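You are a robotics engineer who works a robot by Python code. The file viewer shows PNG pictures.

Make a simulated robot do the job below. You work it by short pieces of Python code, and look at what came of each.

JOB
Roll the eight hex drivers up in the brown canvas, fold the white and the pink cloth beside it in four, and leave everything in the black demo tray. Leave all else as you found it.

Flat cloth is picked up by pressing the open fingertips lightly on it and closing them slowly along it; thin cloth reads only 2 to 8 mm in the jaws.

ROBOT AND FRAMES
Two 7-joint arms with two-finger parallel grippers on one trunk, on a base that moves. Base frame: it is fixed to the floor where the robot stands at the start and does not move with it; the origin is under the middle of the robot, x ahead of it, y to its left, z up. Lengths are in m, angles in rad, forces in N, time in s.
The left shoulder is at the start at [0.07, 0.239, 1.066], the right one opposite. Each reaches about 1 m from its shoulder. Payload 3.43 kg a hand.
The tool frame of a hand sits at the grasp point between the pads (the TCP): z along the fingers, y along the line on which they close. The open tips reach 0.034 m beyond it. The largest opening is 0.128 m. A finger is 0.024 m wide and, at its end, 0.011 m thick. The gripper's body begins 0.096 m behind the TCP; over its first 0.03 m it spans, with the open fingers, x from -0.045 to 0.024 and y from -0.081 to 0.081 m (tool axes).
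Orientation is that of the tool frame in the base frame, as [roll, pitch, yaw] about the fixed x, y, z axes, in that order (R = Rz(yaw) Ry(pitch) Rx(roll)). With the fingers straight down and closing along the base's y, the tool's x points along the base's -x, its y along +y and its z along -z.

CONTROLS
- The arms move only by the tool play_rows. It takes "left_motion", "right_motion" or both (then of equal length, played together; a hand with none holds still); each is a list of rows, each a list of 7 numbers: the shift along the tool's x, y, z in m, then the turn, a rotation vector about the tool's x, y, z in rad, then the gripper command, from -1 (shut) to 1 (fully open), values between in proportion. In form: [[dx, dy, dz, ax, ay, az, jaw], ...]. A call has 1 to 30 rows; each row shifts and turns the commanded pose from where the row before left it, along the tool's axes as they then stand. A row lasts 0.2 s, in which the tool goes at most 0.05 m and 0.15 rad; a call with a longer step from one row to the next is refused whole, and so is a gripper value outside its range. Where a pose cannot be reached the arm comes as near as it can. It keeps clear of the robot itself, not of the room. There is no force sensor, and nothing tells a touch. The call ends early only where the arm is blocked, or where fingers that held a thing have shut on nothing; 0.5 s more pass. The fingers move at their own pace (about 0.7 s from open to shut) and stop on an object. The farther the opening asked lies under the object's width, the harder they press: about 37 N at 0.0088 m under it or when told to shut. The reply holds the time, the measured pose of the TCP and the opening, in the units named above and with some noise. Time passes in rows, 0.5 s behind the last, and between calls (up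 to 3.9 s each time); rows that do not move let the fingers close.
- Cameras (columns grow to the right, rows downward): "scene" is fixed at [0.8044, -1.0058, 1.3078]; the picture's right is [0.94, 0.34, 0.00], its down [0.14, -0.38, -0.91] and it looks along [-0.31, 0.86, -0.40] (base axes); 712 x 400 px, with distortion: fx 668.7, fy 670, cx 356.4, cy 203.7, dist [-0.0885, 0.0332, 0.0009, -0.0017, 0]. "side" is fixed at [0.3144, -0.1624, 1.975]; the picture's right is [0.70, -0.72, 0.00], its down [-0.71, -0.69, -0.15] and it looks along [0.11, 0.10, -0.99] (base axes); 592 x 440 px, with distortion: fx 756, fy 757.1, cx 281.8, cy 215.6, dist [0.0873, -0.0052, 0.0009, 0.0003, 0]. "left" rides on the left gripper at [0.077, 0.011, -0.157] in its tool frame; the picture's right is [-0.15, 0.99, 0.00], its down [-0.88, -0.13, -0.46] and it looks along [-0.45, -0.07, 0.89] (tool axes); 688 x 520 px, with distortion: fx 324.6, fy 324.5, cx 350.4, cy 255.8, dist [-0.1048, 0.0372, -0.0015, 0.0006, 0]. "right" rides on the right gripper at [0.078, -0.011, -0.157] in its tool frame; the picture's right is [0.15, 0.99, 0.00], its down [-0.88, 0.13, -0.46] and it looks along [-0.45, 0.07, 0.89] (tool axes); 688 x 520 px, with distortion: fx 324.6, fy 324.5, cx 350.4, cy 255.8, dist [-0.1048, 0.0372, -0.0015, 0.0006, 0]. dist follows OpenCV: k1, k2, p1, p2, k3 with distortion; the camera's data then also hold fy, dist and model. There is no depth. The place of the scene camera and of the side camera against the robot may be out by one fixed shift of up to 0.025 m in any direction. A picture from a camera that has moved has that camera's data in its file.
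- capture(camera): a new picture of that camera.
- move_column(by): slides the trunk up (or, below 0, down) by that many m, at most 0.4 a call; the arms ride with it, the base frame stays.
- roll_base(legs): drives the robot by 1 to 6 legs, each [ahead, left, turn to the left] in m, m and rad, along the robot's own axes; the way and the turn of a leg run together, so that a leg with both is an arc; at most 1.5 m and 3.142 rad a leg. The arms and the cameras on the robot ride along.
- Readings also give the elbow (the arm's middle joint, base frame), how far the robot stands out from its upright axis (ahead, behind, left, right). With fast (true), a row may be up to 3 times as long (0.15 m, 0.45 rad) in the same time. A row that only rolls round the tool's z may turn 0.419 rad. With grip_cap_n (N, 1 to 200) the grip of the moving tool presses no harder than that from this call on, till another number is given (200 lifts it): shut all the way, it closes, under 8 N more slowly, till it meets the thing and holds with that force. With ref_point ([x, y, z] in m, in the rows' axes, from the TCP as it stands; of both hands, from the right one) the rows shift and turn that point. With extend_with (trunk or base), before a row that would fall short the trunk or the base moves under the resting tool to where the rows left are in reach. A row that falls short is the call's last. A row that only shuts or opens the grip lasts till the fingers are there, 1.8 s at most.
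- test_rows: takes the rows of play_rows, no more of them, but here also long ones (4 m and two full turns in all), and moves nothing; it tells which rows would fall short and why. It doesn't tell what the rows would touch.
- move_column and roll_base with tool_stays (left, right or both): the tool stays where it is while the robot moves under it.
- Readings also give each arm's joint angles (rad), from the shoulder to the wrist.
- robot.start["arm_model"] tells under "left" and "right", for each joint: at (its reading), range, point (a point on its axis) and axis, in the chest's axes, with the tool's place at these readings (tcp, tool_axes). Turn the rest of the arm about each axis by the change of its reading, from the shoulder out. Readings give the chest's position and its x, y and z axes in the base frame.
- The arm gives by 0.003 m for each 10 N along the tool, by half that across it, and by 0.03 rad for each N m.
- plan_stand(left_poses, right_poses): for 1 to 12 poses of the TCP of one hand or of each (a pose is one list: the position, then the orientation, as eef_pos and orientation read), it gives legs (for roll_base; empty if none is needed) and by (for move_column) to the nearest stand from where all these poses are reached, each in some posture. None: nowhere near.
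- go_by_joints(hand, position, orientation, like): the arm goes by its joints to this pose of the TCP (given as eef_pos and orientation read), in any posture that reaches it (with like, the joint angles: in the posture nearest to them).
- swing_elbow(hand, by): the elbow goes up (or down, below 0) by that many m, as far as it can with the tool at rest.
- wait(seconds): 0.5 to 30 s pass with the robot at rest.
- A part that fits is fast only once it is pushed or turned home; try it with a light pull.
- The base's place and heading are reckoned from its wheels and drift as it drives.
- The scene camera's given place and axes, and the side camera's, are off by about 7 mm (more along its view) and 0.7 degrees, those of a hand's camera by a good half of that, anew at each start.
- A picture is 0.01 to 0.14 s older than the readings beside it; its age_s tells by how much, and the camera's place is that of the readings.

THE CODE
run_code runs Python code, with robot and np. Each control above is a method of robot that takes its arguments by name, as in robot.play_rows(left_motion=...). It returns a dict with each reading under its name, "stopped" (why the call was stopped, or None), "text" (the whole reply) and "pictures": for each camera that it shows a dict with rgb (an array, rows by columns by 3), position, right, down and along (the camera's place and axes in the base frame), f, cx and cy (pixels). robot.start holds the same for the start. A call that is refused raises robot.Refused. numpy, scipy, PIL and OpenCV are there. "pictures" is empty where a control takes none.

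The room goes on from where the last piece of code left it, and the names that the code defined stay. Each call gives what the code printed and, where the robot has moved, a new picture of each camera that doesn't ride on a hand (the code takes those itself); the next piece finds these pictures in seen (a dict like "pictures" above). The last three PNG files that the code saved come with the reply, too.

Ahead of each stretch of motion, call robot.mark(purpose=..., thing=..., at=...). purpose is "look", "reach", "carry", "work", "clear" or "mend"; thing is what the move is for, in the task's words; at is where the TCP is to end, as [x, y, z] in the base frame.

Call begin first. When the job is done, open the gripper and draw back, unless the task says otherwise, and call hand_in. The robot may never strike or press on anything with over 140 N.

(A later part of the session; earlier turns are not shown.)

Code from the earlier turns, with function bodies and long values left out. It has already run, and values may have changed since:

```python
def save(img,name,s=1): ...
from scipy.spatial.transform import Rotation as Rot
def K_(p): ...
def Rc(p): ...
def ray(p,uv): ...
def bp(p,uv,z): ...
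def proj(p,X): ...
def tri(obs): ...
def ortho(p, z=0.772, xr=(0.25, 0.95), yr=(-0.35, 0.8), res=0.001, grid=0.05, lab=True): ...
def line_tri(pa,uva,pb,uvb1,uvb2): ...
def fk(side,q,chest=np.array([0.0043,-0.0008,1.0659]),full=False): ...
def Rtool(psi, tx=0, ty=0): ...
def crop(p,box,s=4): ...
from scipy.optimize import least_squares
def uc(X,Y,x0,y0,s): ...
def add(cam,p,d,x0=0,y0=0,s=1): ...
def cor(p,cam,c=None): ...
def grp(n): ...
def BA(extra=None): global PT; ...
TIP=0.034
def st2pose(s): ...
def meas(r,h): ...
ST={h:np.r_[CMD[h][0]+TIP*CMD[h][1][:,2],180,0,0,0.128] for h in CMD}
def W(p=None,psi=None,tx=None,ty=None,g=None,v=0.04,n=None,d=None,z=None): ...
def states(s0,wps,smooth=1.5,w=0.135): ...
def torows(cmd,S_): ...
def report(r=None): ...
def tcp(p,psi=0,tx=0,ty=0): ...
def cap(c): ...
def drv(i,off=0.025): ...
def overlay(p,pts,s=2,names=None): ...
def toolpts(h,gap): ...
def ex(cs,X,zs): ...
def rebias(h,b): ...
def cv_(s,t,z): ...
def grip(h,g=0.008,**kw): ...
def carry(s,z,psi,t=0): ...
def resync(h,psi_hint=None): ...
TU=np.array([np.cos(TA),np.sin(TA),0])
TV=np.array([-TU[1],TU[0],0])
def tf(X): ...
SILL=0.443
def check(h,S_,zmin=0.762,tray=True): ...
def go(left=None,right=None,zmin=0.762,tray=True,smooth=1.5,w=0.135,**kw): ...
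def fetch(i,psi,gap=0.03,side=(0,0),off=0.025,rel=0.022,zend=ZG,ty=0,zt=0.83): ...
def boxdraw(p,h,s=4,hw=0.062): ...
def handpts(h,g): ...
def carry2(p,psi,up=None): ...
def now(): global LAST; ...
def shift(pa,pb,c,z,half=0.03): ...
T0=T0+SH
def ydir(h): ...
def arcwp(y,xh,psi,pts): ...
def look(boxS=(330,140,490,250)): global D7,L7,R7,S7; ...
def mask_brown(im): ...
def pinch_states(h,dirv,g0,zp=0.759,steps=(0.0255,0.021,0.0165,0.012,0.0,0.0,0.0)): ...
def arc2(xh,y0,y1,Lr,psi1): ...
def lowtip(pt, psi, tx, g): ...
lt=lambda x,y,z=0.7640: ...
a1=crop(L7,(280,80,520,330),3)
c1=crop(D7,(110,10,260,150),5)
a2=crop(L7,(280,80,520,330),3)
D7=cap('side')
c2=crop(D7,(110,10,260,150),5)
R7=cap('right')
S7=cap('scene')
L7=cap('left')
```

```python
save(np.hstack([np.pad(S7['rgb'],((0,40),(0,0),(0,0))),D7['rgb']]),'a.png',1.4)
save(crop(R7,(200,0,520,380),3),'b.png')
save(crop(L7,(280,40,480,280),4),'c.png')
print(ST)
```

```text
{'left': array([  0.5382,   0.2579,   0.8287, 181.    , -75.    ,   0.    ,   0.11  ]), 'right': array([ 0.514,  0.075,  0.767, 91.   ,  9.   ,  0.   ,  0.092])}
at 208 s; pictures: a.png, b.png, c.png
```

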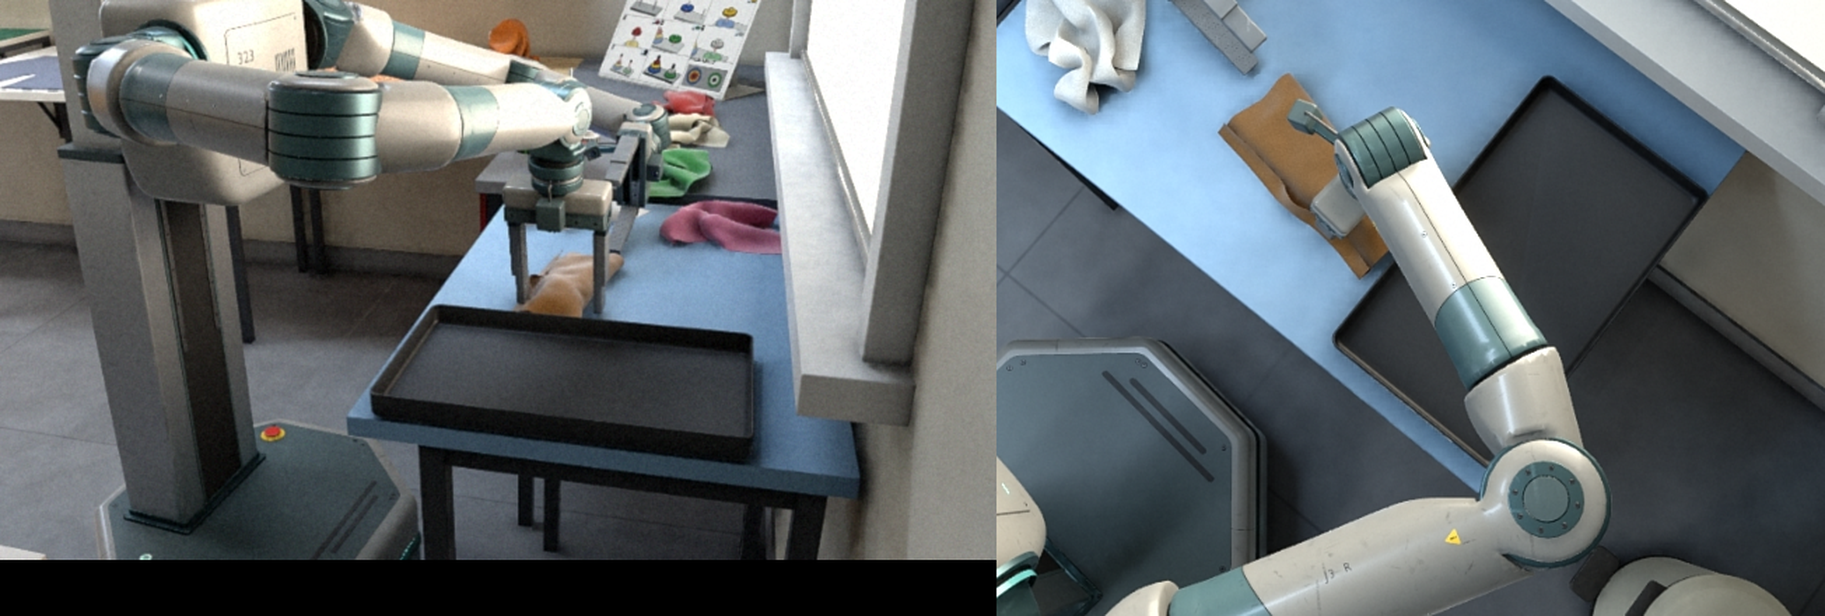

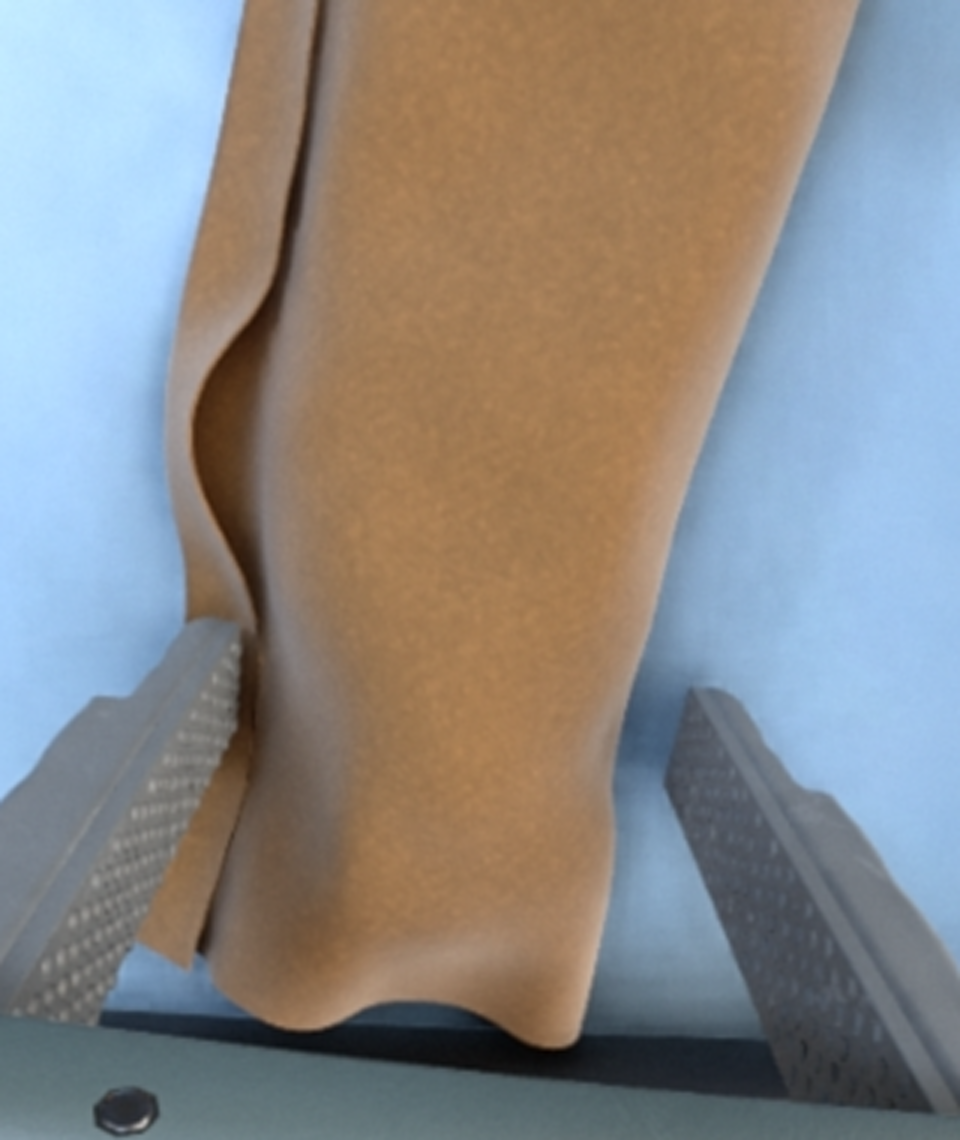

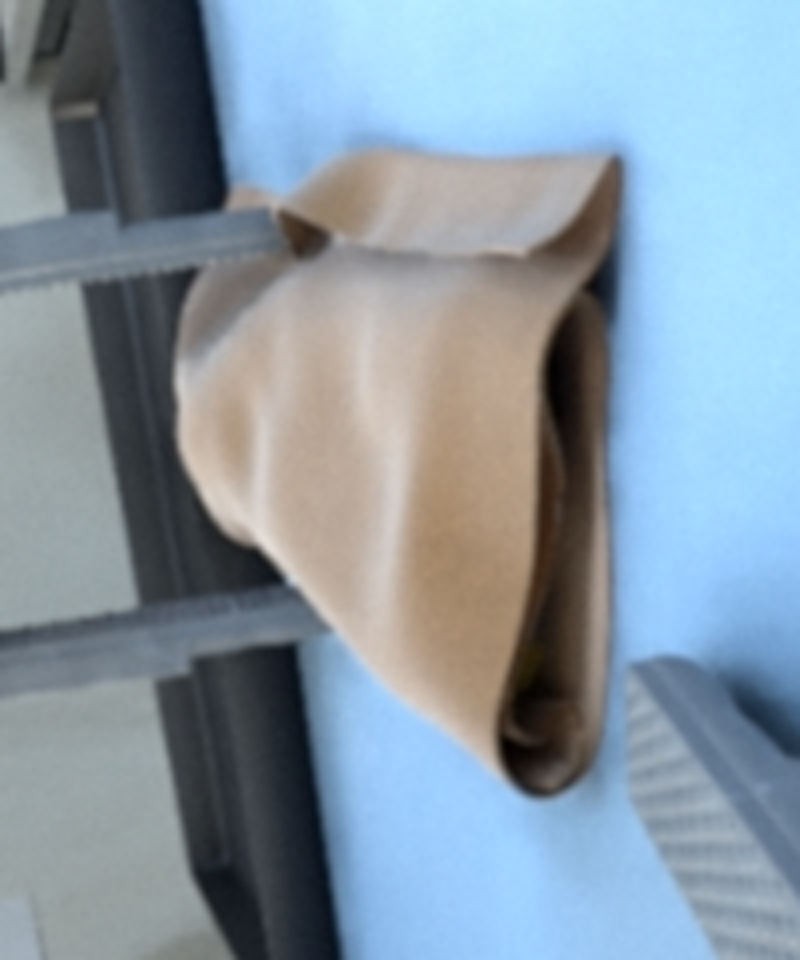

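```python
print(T0,TU,TV,SILL,TIP)
def bpy(p,uv,y):
    d=ray(p,uv); o=np.array(p['position']); return o+d*((y-o[1])/d[1])
print(tri([(R7,uc(193,430,200,0,3)),(L7,uc(278,210,280,40,4))]))
for nm,XY in dict(edge=(278,210),meet=(333,243),sh=(305,258),top=(290,300),top2=(280,400),crease=(370,152)).items():
    for y in(0.125,0.15): print(nm,y,bpy(L7,uc(*XY,280,40,4),y))
for XY in [(193,430),(230,330),(270,280),(215,520),(245,590),(262,430),(168,430)]:
    print(XY,[bp(R7,uc(*XY,200,0,3),z) for z in(0.772,0.78)])
save(ortho(R7,z=0.777,xr=(0.42,0.58),yr=(0.0,0.22),res=0.0002,grid=0.01),'a.png')
```

```text
[ 0.3678 -0.2572  0.    ] [0.9952 0.0976 0.    ] [-0.0976  0.9952  0.    ] 0.443 0.034
(array([0.4555, 0.1236, 0.7811]), [array([0.8, 0.1]), array([-0.2, -0.5])])
edge 0.125 [0.456  0.125  0.7814]
edge 0.15 [0.4562 0.15   0.7879]
meet 0.125 [0.4647 0.125  0.7691]
meet 0.15 [0.4642 0.15   0.7765]
sh 0.125 [0.4671 0.125  0.7762]
sh 0.15 [0.4664 0.15   0.7831]
top 0.125 [0.4758 0.125  0.781 ]
top 0.15 [0.4745 0.15   0.7875]
top2 0.125 [0.4981 0.125  0.7863]
top2 0.15 [0.495  0.15   0.7924]
crease 0.125 [0.4462 0.125  0.758 ]
crease 0.15 [0.4471 0.15   0.7663]
(193, 430) [array([0.4529, 0.1235, 0.772 ]), array([0.4548, 0.1236, 0.78  ])]
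(230, 330) [array([0.458 , 0.1424, 0.772 ]), array([0.4597, 0.1417, 0.78  ])]
(270, 280) [array([0.4643, 0.1521, 0.772 ]), array([0.4657, 0.151 , 0.78  ])]
(215, 520) [array([0.4588, 0.1074, 0.772 ]), array([0.4604, 0.1082, 0.78  ])]
(245, 590) [array([0.466 , 0.0948, 0.772 ]), array([0.4673, 0.096 , 0.78  ])]
(262, 430) [array([0.466 , 0.1254, 0.772 ]), array([0.4673, 0.1254, 0.78  ])]
(168, 430) [array([0.4482, 0.1228, 0.772 ]), array([0.4503, 0.1229, 0.78  ])]
at 208 s; pictures: a.png
```

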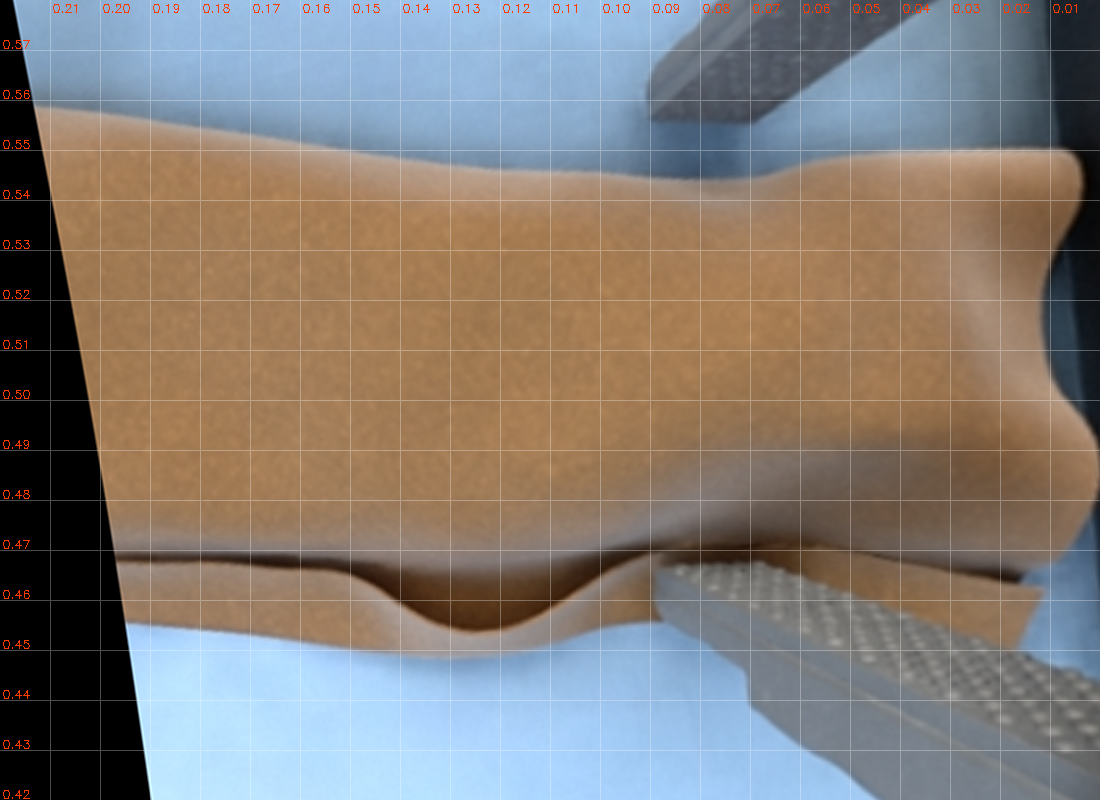

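```python
robot.mark(purpose='reach',thing='end of the brown canvas',at=tcp([0.4475,0.124,0.773],91,0,-10))
go(right=[W(z=0.808,v=0.03),W(p=[0.452,0.122,0.806],tx=0,ty=-10,g=0.028,v=0.03,n=3),W(p=[0.450,0.124,0.785],v=0.015),W(p=[0.4478,0.124,0.7735],v=0.008)])
R7=cap('right');L7=cap('left');S7=cap('scene')
save(np.hstack([crop(R7,(200,40,520,340),3),crop(L7,(280,30,480,255),4)]),'a.png')
```

```text
9 rows
left tip [0.5383 0.2577 0.8285] err mm [ 0.1 -0.3 -0.2] rot mrad [ 0.  2. -1.] gap 0.1106 q [1.035, 0.883, -1.189, 1.604, 2.506, -0.929, 0.175]
right tip [0.447  0.1242 0.7735] err mm [-0.8  0.1  0. ] rot mrad [ 3. -0.  0.] gap 0.0284 q [1.717, 0.349, -1.808, 2.058, -1.717, 1.363, 0.145]
t 210.5 chest [-0.0735, 0.1479, 1.0639] stopped None
at 210 s; pictures: scene, side, a.png
```

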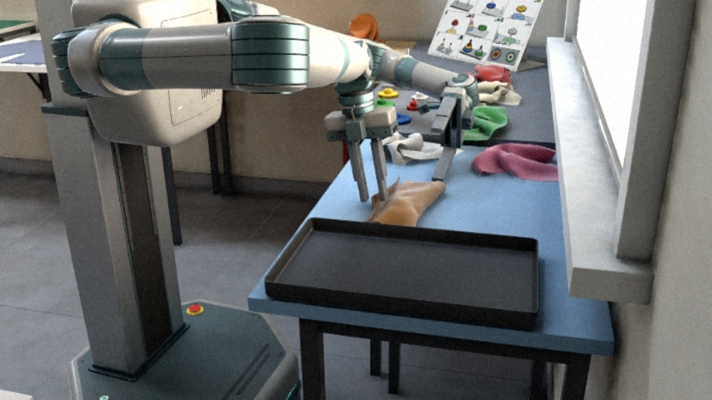

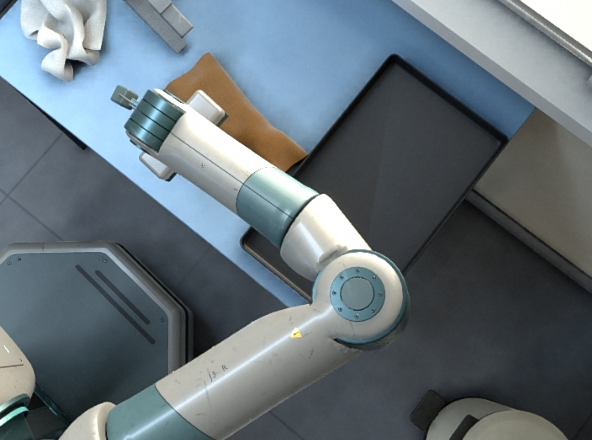

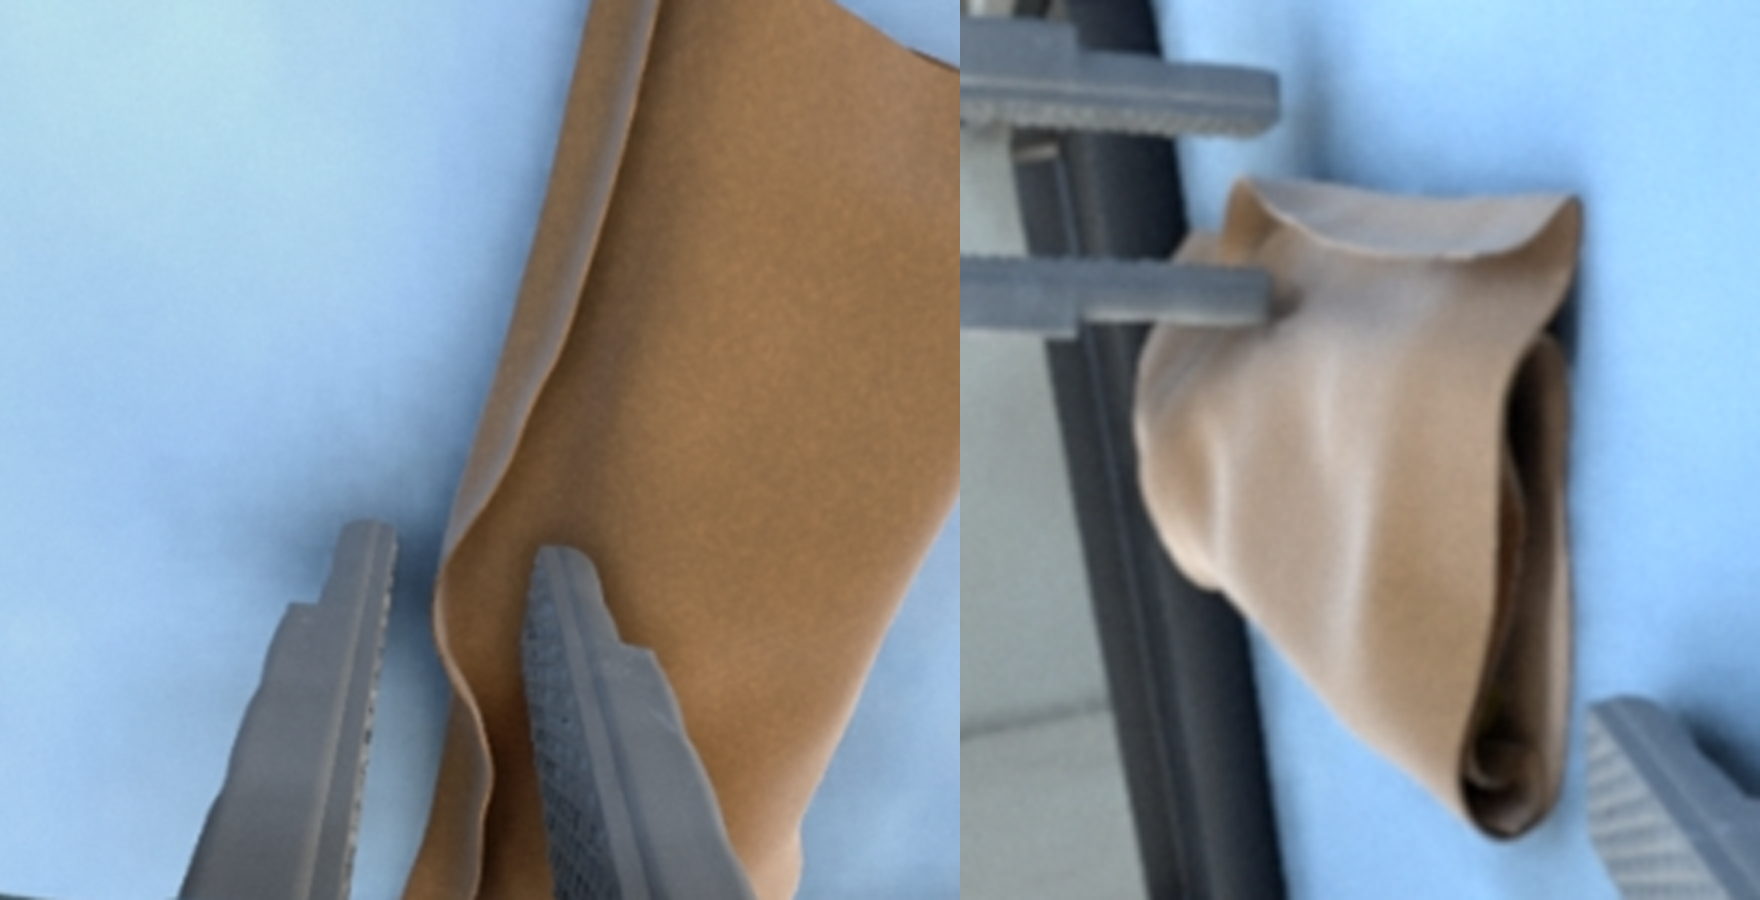

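```python
robot.mark(purpose='work',thing='end of the brown canvas',at=tcp([0.421,0.122,0.771],91,0,-14))
go(right=[W(p=[0.4445,0.122,0.772],g=0.012,n=2),W(g=0.0,n=2)],smooth=1)
R7=cap('right');L7=cap('left')
a=np.hstack([crop(R7,(200,40,520,340),2),crop(L7,(280,30,480,230),3)])
go(right=[W(p=[0.434,0.122,0.776],v=0.008),W(p=[0.421,0.122,0.772],ty=-14,v=0.008)])
R7=cap('right');L7=cap('left');S7=cap('scene')
save(np.vstack([a,np.hstack([crop(R7,(200,40,520,340),2),crop(L7,(280,30,480,230),3)])]),'a.png')
```

```text
5 rows
left tip [0.5383 0.2578 0.8284] err mm [ 0.1 -0.2 -0.3] rot mrad [ 0.  2. -1.] gap 0.1106 q [1.035, 0.883, -1.189, 1.604, 2.506, -0.929, 0.175]
right tip [0.4439 0.1213 0.7722] err mm [-0.7 -0.8  0.2] rot mrad [ 3. -3. -2.] gap 0.0017 q [1.716, 0.354, -1.81, 2.073, -1.726, 1.365, 0.157]
t 213.1 chest [-0.0735, 0.1479, 1.0639] stopped None
5 rows
left tip [0.5384 0.2578 0.8283] err mm [ 0.2 -0.2 -0.4] rot mrad [ 0.  2. -1.] gap 0.1106 q [1.035, 0.883, -1.189, 1.604, 2.506, -0.929, 0.175]
right tip [0.4205 0.1217 0.7723] err mm [-0.5 -0.4  0.3] rot mrad [ 2. -0.  0.] gap 0.0017 q [1.721, 0.339, -1.822, 2.189, -1.815, 1.395, 0.297]
t 214.7 chest [-0.0735, 0.148, 1.0639] stopped None
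at 215 s; pictures: scene, side, a.png
```

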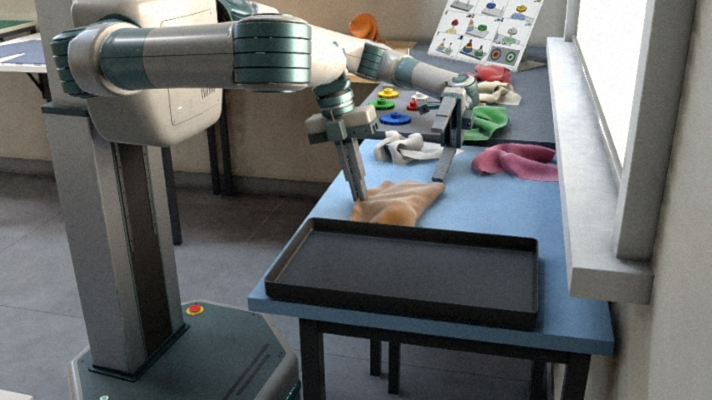

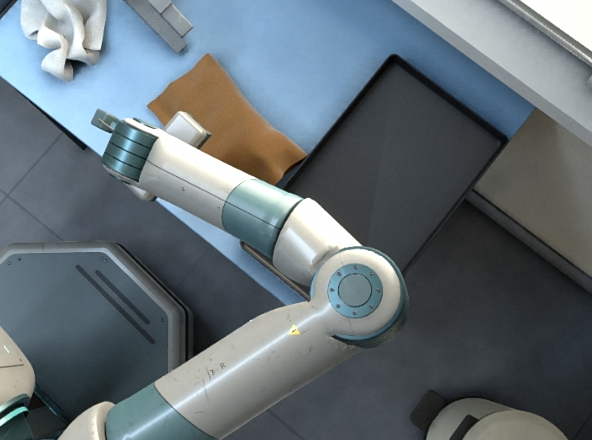

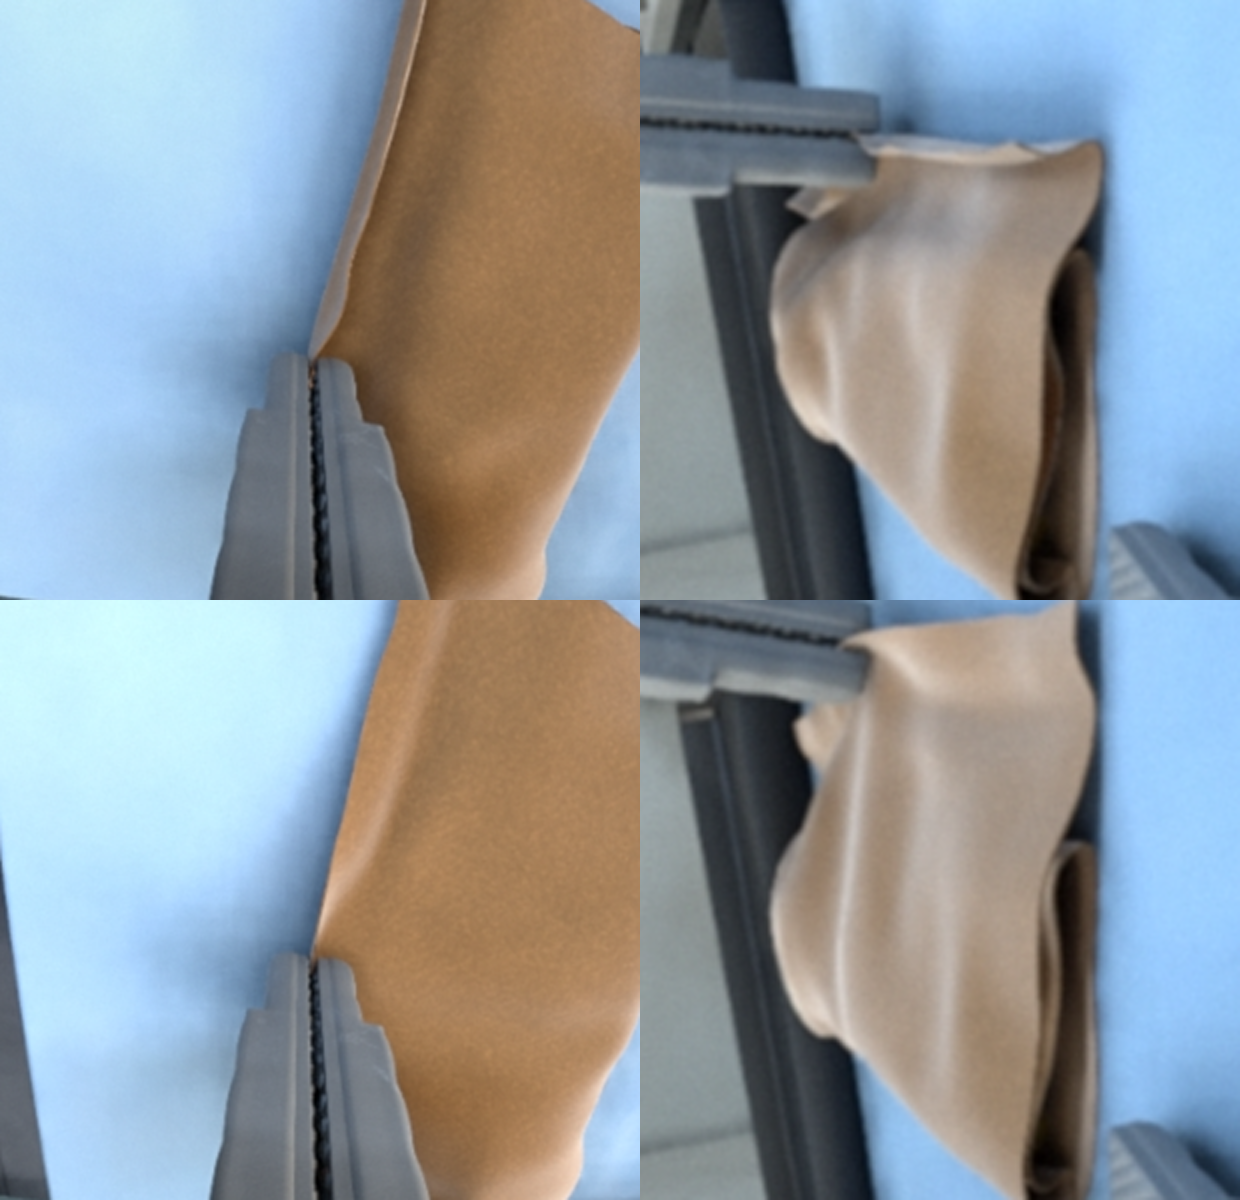

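```python
look(boxS=(330,150,470,245))
save(ortho(R7,z=0.772,xr=(0.38,0.60),yr=(-0.02,0.27),res=0.00025,grid=0.01),'c.png')
```

```text
at 215 s; pictures: a.png, b.png, c.png
```

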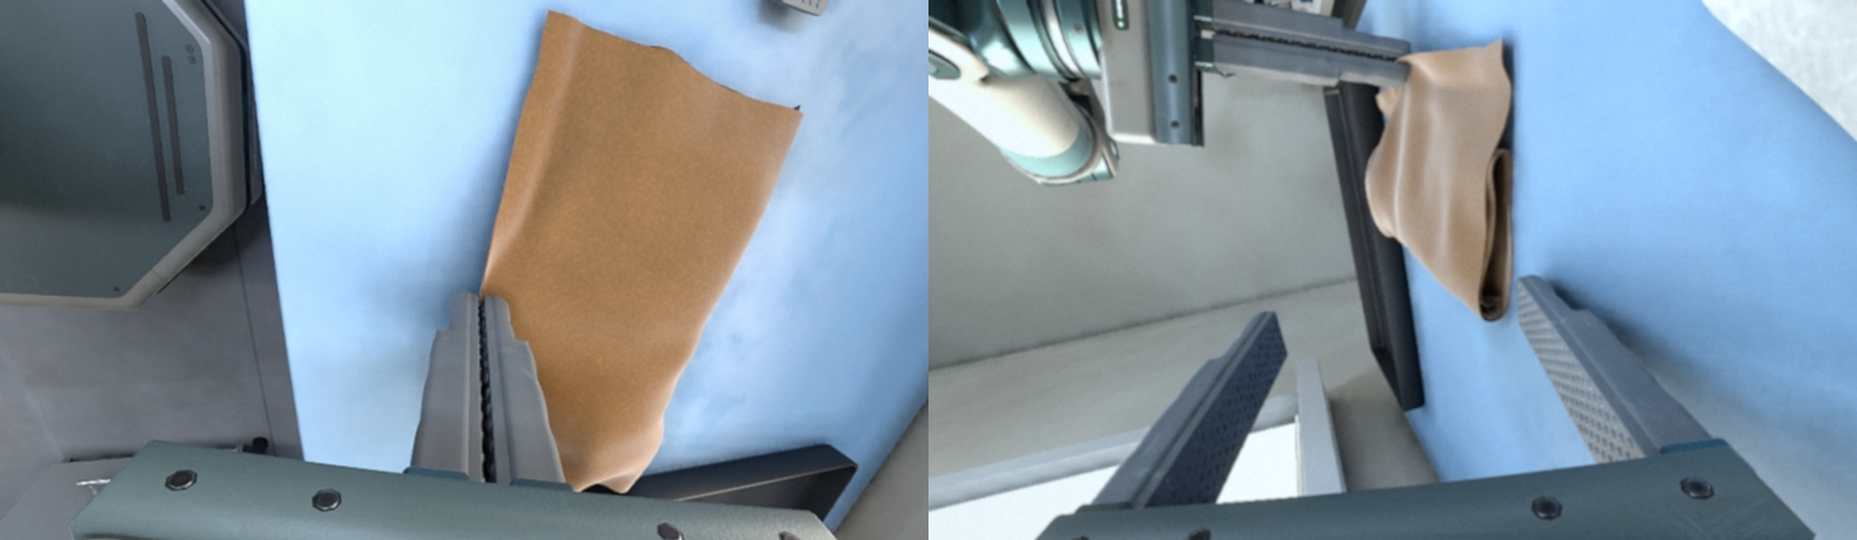

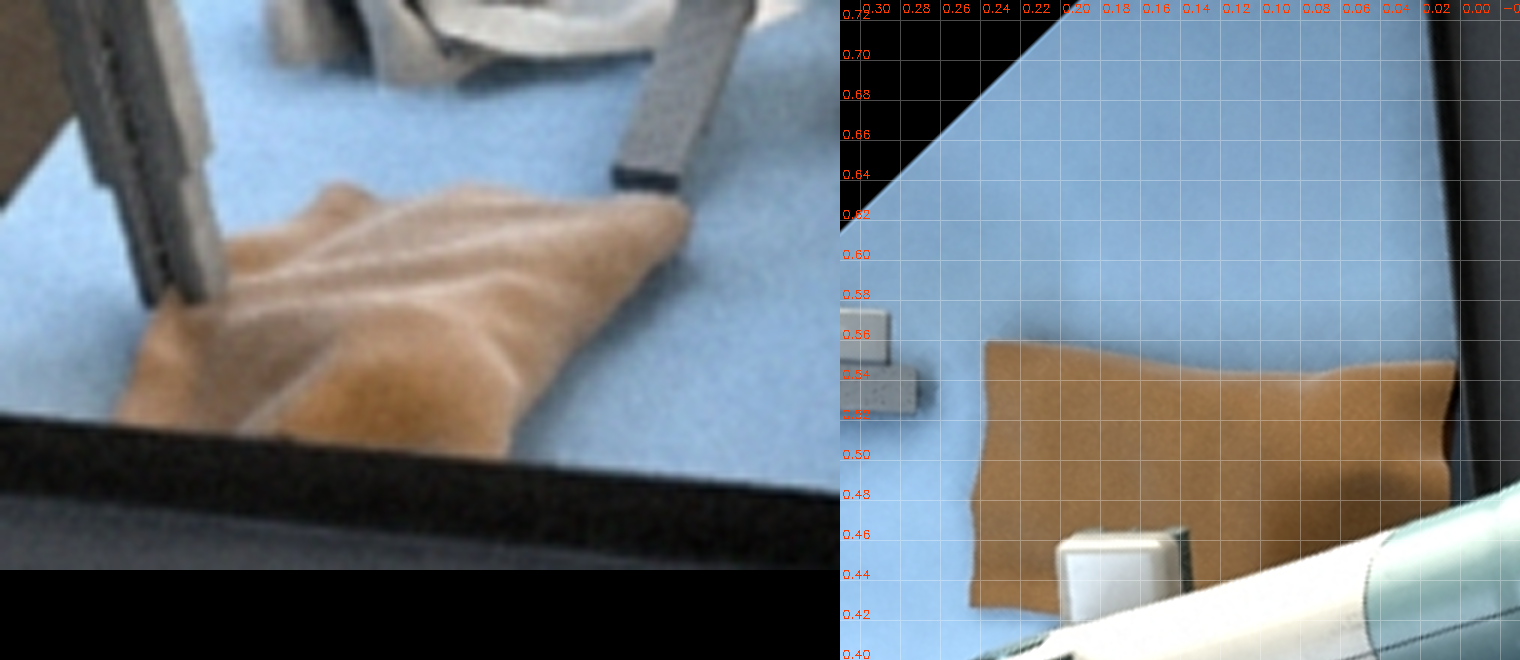

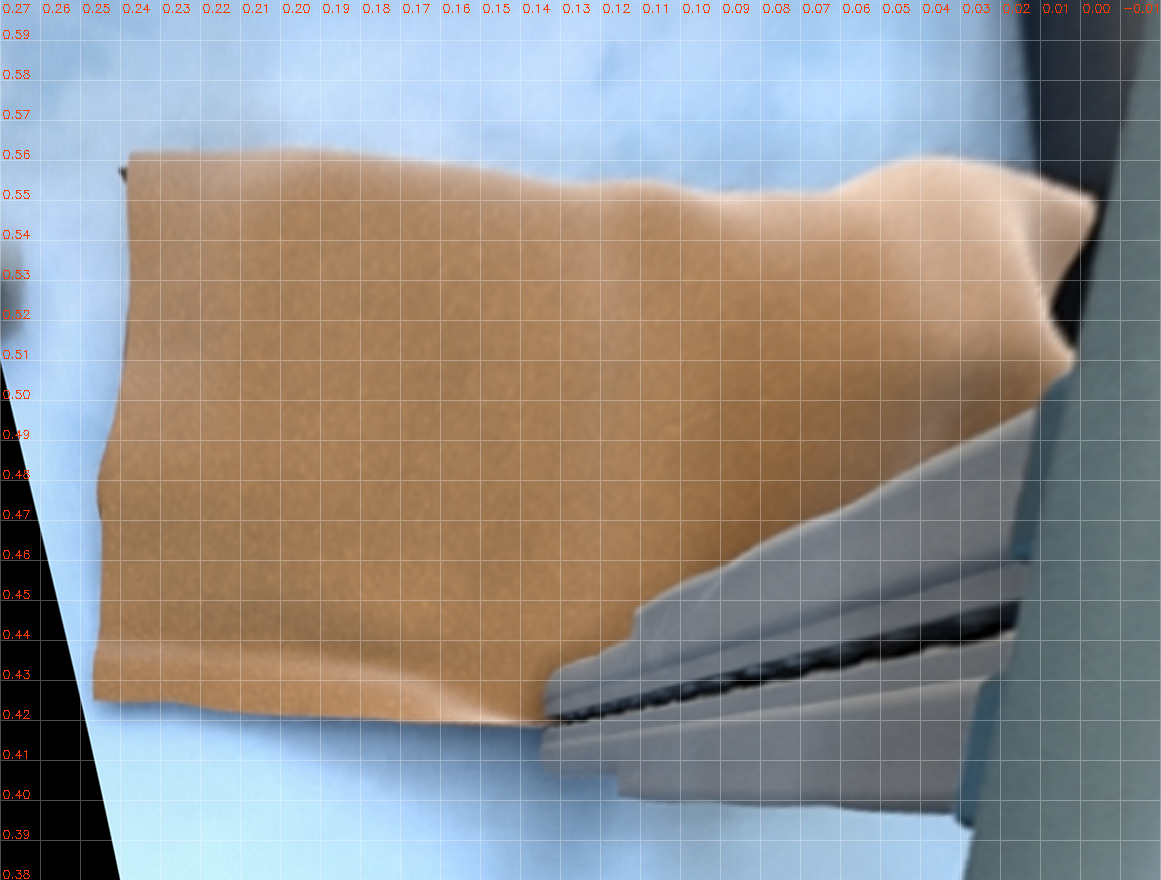

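```python
def tw(xp,yp,z=0): return T0+TU*xp+TV*yp+np.array([0,0,z])
YL,YR=0.196,0.062; XC=0.512; ZC=0.7658
C0=np.array([XC,(YL+YR)/2,ZC]); HALF=(YL-YR)/2
def pair(c,th,g=(0.0,0.0),roll=0):
    # rigid pair of hands: c centre of tips, th turn (deg), roll about the roll's axis (deg)
    Rz=Rot.from_euler('z',th,degrees=True); Rr=Rot.from_rotvec(np.radians(roll)*np.array([0,1,0]))
    out={}
    for h,sg,lean,gg in(('left',1,-12,g[0]),('right',-1,9,g[1])):
        Rm=(Rz*Rr).as_matrix()@Rtool(91,lean,0)
        t0=Rz.apply([lean,roll,0])
        s=least_squares(lambda a:Rot.from_matrix(Rtool(*a)@Rm.T).as_rotvec(),[91+th,t0[0],t0[1]]).x
        out[h]=np.r_[np.array(c)+Rz.apply([0,sg*HALF,0]),s,gg]
    return out
def pairpath(keys,g=(0.0,0.0),smooth=1.5):
    # keys: list of (c,th,roll,nrows)
    ks=np.array([np.r_[k[0],k[1],k[2]] for k in keys]); ts=np.cumsum([0]+[k[3] for k in keys[1:]]).astype(float)
    N=int(np.ceil(ts[-1]+smooth)); ts*= (N-smooth)/ts[-1]
    Q=[[np.interp(np.linspace(k-smooth,k,15),ts,ks[:,i]).mean() for i in range(5)] for k in range(1,N+1)]; Q[-1]=ks[-1]
    P_=[pair(q[:3],q[3],g,q[4]) for q in Q]
    return {h:np.array([p[h] for p in P_]) for h in('left','right')}
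wl=[W(p=[0.53,0.285,0.85],psi=170,tx=-70,v=0.03),W(p=[0.51,0.295,0.86],psi=135,tx=-52),W(p=[XC,0.225,0.84],psi=91,tx=-16,g=0.112),W(p=[XC,YL,0.81],tx=-12,v=0.03)]
wr=[W(d=[-0.006,0,-0.001],g=0.018,n=2),W(z=0.805,v=0.02),W(p=[0.47,0.085,0.825],ty=-5,tx=5,g=0.07,v=0.025),W(p=[XC-0.002,YR,0.812],ty=0,tx=9,g=0.108,v=0.025)]
sl=states(ST['left'],wl); sr=states(ST['right'],wr); print(len(sl),len(sr))
n=max(len(sl),len(sr)); padto=lambda s,n:np.vstack([s]+[s[-1:]]*(n-len(s)))
pp=pairpath([(C0+[0,0,0.045],0,0,0),(C0,0,0,2),(C0+[0,0,0.075],0,0,3),(tw(0.20,0.19,0.84),95.6,0,14),(tw(0.20,0.16,0.80),95.6,0,3),(tw(0.20,0.07,0.772),95.6,0,5)],g=(0.06,0.06))
print(tw(0.20,0.19),tw(0.20,0.07))
go(left=np.vstack([padto(sl,n),pp['left']]),right=np.vstack([padto(sr,n),pp['right']]),test=True)
```

```text
17 11
[ 0.5483 -0.0486  0.    ] [ 0.56  -0.168  0.   ]
46 rows: left hand would fall short: row 22, 23 (row 22: joint 2 at its end (1 is at the shoulder); short by 0.015 m and 0.0 rad; no clear posture reaches the last pose from here; it does with the base 0.0 m ahead and -0.1 to the left and the trunk moved by -0.3; it does with the tool turned by [-0.401, 0.332, -0.07] rad about the base axes; with extend_with the robot looks for a place from which the rows are in reach)
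at 215 s; pictures: scene, side
```

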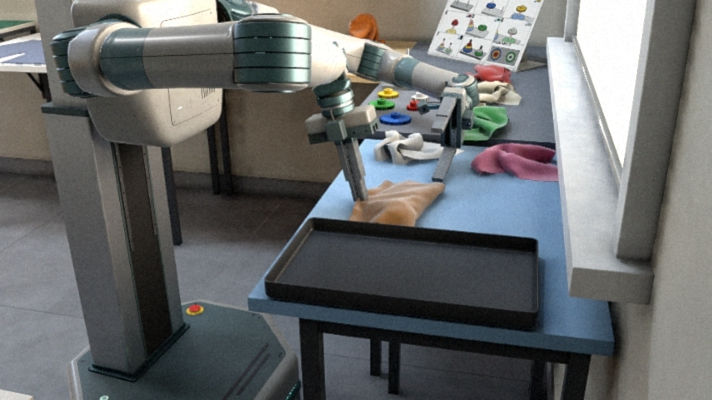

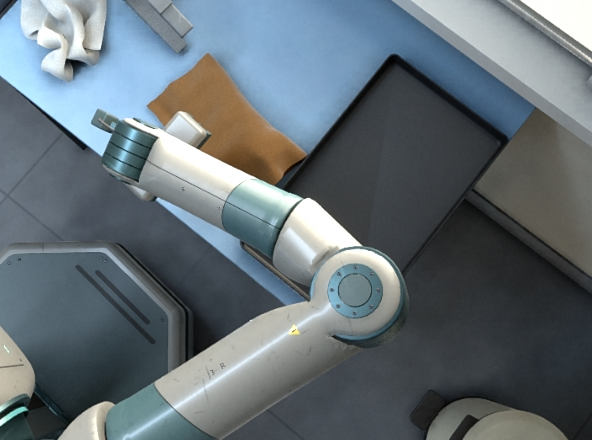

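```python
def trial(xp,y0,y1,th=95.6):
    pp=pairpath([(C0+[0,0,0.045],0,0,0),(C0,0,0,2),(C0+[0,0,0.075],0,0,3),(tw(xp,y0+0.02,0.84),th,0,14),(tw(xp,y0,0.80),th,0,3),(tw(xp,y1,0.772),th,0,5)],g=(0.06,0.06))
    print(xp,y0,y1,th,end=' ')
    go(left=np.vstack([padto(sl,n),pp['left']]),right=np.vstack([padto(sr,n),pp['right']]),test=True)
for xp,y0,y1,th in[(0.20,0.18,0.11,95.6),(0.24,0.18,0.10,95.6),(0.24,0.17,0.07,95.6),(0.27,0.17,0.07,95.6),(0.24,0.17,0.09,85),(0.17,0.18,0.11,95.6)]: trial(xp,y0,y1,th)
```

```text
0.2 0.18 0.11 95.6 46 rows: every row is in reach
0.24 0.18 0.1 95.6 46 rows: left hand would fall short: row 23 (row 23: joint 2 at its end (1 is at the shoulder); short by 0.013 m and 0.0 rad; no clear posture reaches the last pose from here; it does with the base 0.0 m ahead and -0.1 to the left; it does with the tool turned by [-0.209, 0.157, -0.035] rad about the base axes; with extend_with the robot looks for a place from which the rows are in reach)
0.24 0.17 0.07 95.6 46 rows: left hand would fall short: row 22, 23 (row 22: joint 2 at its end (1 is at the shoulder); short by 0.018 m and 0.0 rad; no clear posture reaches the last pose from here; it does with the base 0.0 m ahead and -0.1 to the left; it does with the tool turned by [-0.506, -0.052, -0.105] rad about the base axes; with extend_with the robot looks for a place from which the rows are in reach)
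0.27 0.17 0.07 95.6 46 rows: left hand would fall short: row 21, 22, 23 (row 21: the arm would meet the other arm; short by 0.021 m and 0.0 rad; no clear posture reaches the last pose from here; it does with the base 0.0 m ahead and -0.1 to the left; it does with the tool turned by [-0.506, -0.052, -0.105] rad about the base axes; with extend_with the robot looks for a place from which the rows are in reach)
0.24 0.17 0.09 85 46 rows: every row is in reach
0.17 0.18 0.11 95.6 46 rows: every row is in reach
at 215 s; pictures: scene, side
```

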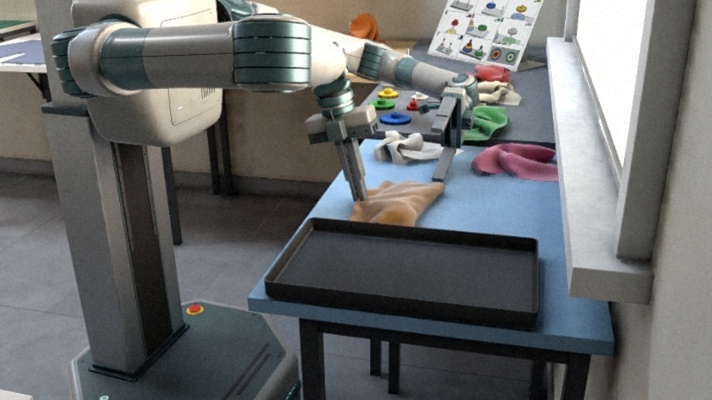

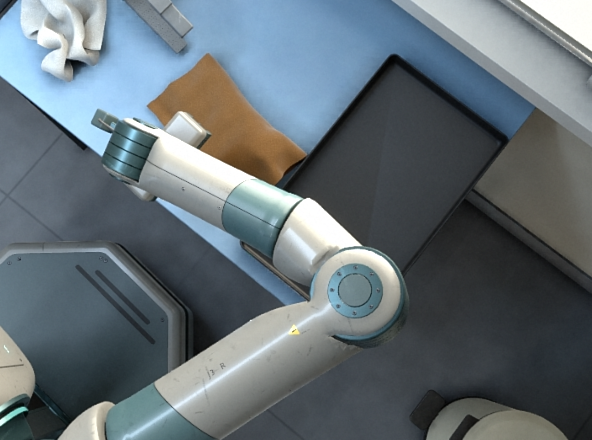

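```python
for xp,y0,y1,th in[(0.17,0.16,0.075,95.6),(0.17,0.16,0.085,92),(0.17,0.16,0.075,90),(0.19,0.16,0.08,88),(0.19,0.16,0.09,92)]: trial(xp,y0,y1,th)
print(robot.start['arm_model']['left'])
```

```text
0.17 0.16 0.075 95.6 46 rows: left hand would fall short: row 22, 23 (row 22: joint 2 at its end (1 is at the shoulder); short by 0.009 m and 0.0 rad; no clear posture reaches the last pose from here; it does with the base 0.071 m ahead and -0.071 to the left and the trunk moved by 0.15; it does with the tool turned by [-0.401, 0.332, -0.07] rad about the base axes; with extend_with the robot looks for a place from which the rows are in reach)
0.17 0.16 0.085 92 46 rows: left hand would fall short: row 23 (row 23: joint 2 at its end (1 is at the shoulder); short by 0.013 m and 0.0 rad; no clear posture reaches the last pose from here; it does with the base 0.071 m ahead and -0.071 to the left and the trunk moved by 0.15; it does with the tool turned by [-0.384, 0.349, -0.07] rad about the base axes; with extend_with the robot looks for a place from which the rows are in reach)
0.17 0.16 0.075 90 46 rows: left hand would fall short: row 23 (row 23: joint 2 at its end (1 is at the shoulder); short by 0.019 m and 0.0 rad; no clear posture reaches the last pose from here; it does with the base 0.071 m ahead and -0.071 to the left and the trunk moved by 0.15; it does with the tool turned by [-0.367, 0.367, -0.07] rad about the base axes; with extend_with the robot looks for a place from which the rows are in reach)
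0.19 0.16 0.08 88 46 rows: left hand would fall short: row 23 (row 23: joint 2 at its end (1 is at the shoulder); short by 0.01 m and 0.0 rad; no clear posture reaches the last pose from here; it does with the base -0.071 m ahead and -0.071 to the left; it does with the tool turned by [-0.349, 0.384, -0.07] rad about the base axes; with extend_with the robot looks for a place from which the rows are in reach)
0.19 0.16 0.09 92 46 rows: left hand would fall short: row 23 (row 23: joint 2 at its end (1 is at the shoulder); short by 0.008 m and 0.0 rad; no clear posture reaches the last pose from here; it does with the base -0.071 m ahead and -0.071 to the left; it does with the tool turned by [-0.384, 0.349, -0.07] rad about the base axes; with extend_with the robot looks for a place from which the rows are in reach)
{'at': [1.86558, 0.47386, -1.83033, 1.59279, 1.82963, -1.44618, 1.06884], 'range': [[-1.15192, 2.96706], [-0.40143, 2.56563], [-2.56563, 2.56563], [0.03491, 2.51327], [-2.86234, 2.86234], [-2.00713, 2.00713], [-3.00197, 3.00197]], 'point': [[0.0657, 0.1641, 0.0005], [0.0657, 0.2403, 0.0004], [0.175, 0.2989, 0.0341], [0.4462, 0.4077, 0.1088], [0.5258, 0.3283, 0.1043], [0.6353, 0.1292, 0.0767], [0.6356, 0.1291, 0.0217]], 'axis': [[0.0, -1.0, 0.0008], [-0.2945, 0.0007, 0.9557], [-0.8504, -0.4565, -0.2617], [0.1727, 0.2277, -0.9583], [-0.4782, 0.8699, 0.1205], [-0.8766, -0.4812, -0.0051], [-0.0064, 0.001, 1.0]], 'slides': [False, False, False, False, False, False, False], 'tcp': [0.6368, 0.129, -0.1593], 'tool_axes': [[-1.0, -0.0001, -0.0064], [-0.0001, 1.0, -0.001], [0.0064, -0.001, -1.0]]}
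at 215 s; pictures: scene, side
```

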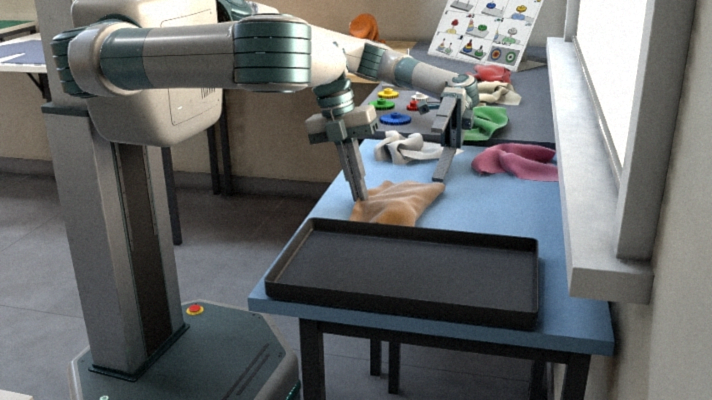

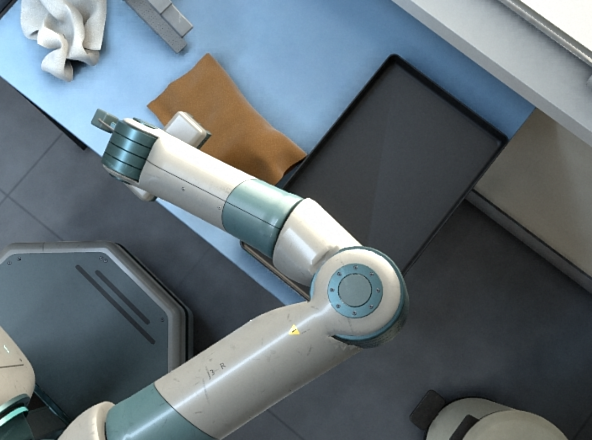

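```python
def trial2(xp,y0,y1,th,ro):
    pp=pairpath([(C0+[0,0,0.045],0,0,0),(C0,0,0,2),(C0+[0,0,0.075],0,0,3),(tw(xp,y0+0.02,0.84),th,ro/2,14),(tw(xp,y0,0.80),th,ro/2,3),(tw(xp,y1,0.775),th,ro,5)],g=(0.06,0.06))
    print(xp,y0,y1,th,ro,end=' ')
    go(left=np.vstack([padto(sl,n),pp['left']]),right=np.vstack([padto(sr,n),pp['right']]),test=True)
for a in[(0.17,0.16,0.065,95.6,8),(0.17,0.16,0.065,95.6,12),(0.20,0.16,0.065,95.6,10),(0.20,0.16,0.06,95.6,14)]: trial2(*a)
print(pair(tw(0.2,0.065,0.775),95.6,(0.04,0.04),10))
```

```text
0.17 0.16 0.065 95.6 8 46 rows: every row is in reach
0.17 0.16 0.065 95.6 12 46 rows: every row is in reach
0.2 0.16 0.065 95.6 10 46 rows: every row is in reach
0.2 0.16 0.06 95.6 14 46 rows: every row is in reach
{'left': array([  0.4938,  -0.1795,   0.775 , 187.6537,  -8.6288, -12.9643,   0.04  ]), 'right': array([  0.6272,  -0.1665,   0.775 , 185.811 , -10.7526,   8.0346,   0.04  ])}
at 215 s; pictures: scene, side
```

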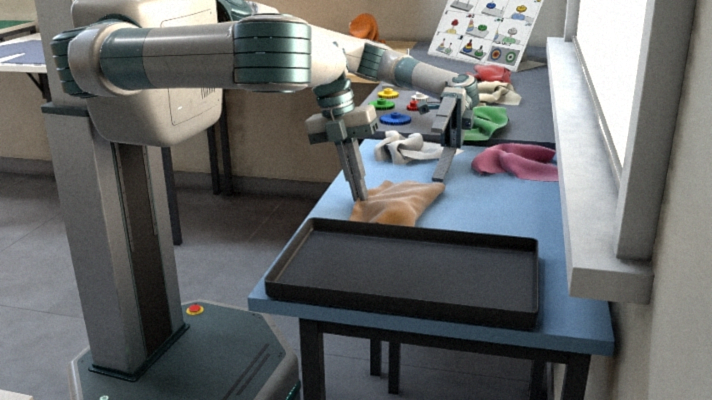

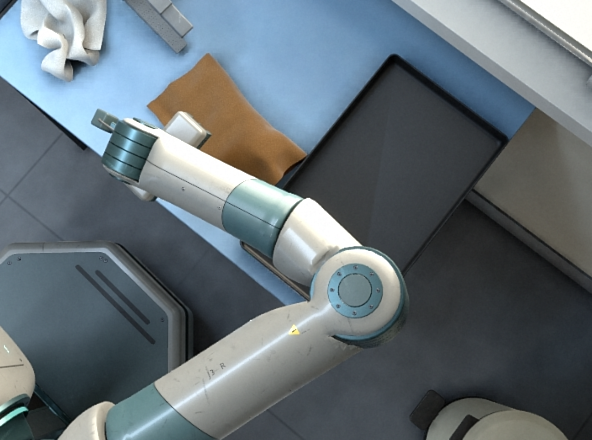

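```python
robot.mark(purpose='reach',thing='canvas roll',at=tcp([XC,YR,ZC],91,9,0))
go(left=sl,right=sr)
look()
save(np.hstack([ortho(L7,z=0.772,xr=(0.40,0.60),yr=(0.13,0.29),res=0.00025,grid=0.01),ortho(R7,z=0.772,xr=(0.40,0.60),yr=(-0.02,0.26),res=0.00025,grid=0.01)]),'c.png')
```

```text
17 rows
left tip [0.5122 0.1963 0.8103] err mm [0.3 0.3 0.2] rot mrad [-2.  2. -1.] gap 0.1106 q [1.527, 0.503, -1.475, 1.792, 1.607, -1.449, -0.272]
right tip [0.5096 0.0612 0.8124] err mm [-0.5 -1.   0.4] rot mrad [ 5. -3. -1.] gap 0.1082 q [1.696, 0.562, -1.7, 1.831, -1.44, 1.328, -0.335]
t 220.0 chest [-0.0731, 0.1466, 1.0642] stopped None
at 220 s; pictures: scene, side, a.png, b.png, c.png
```

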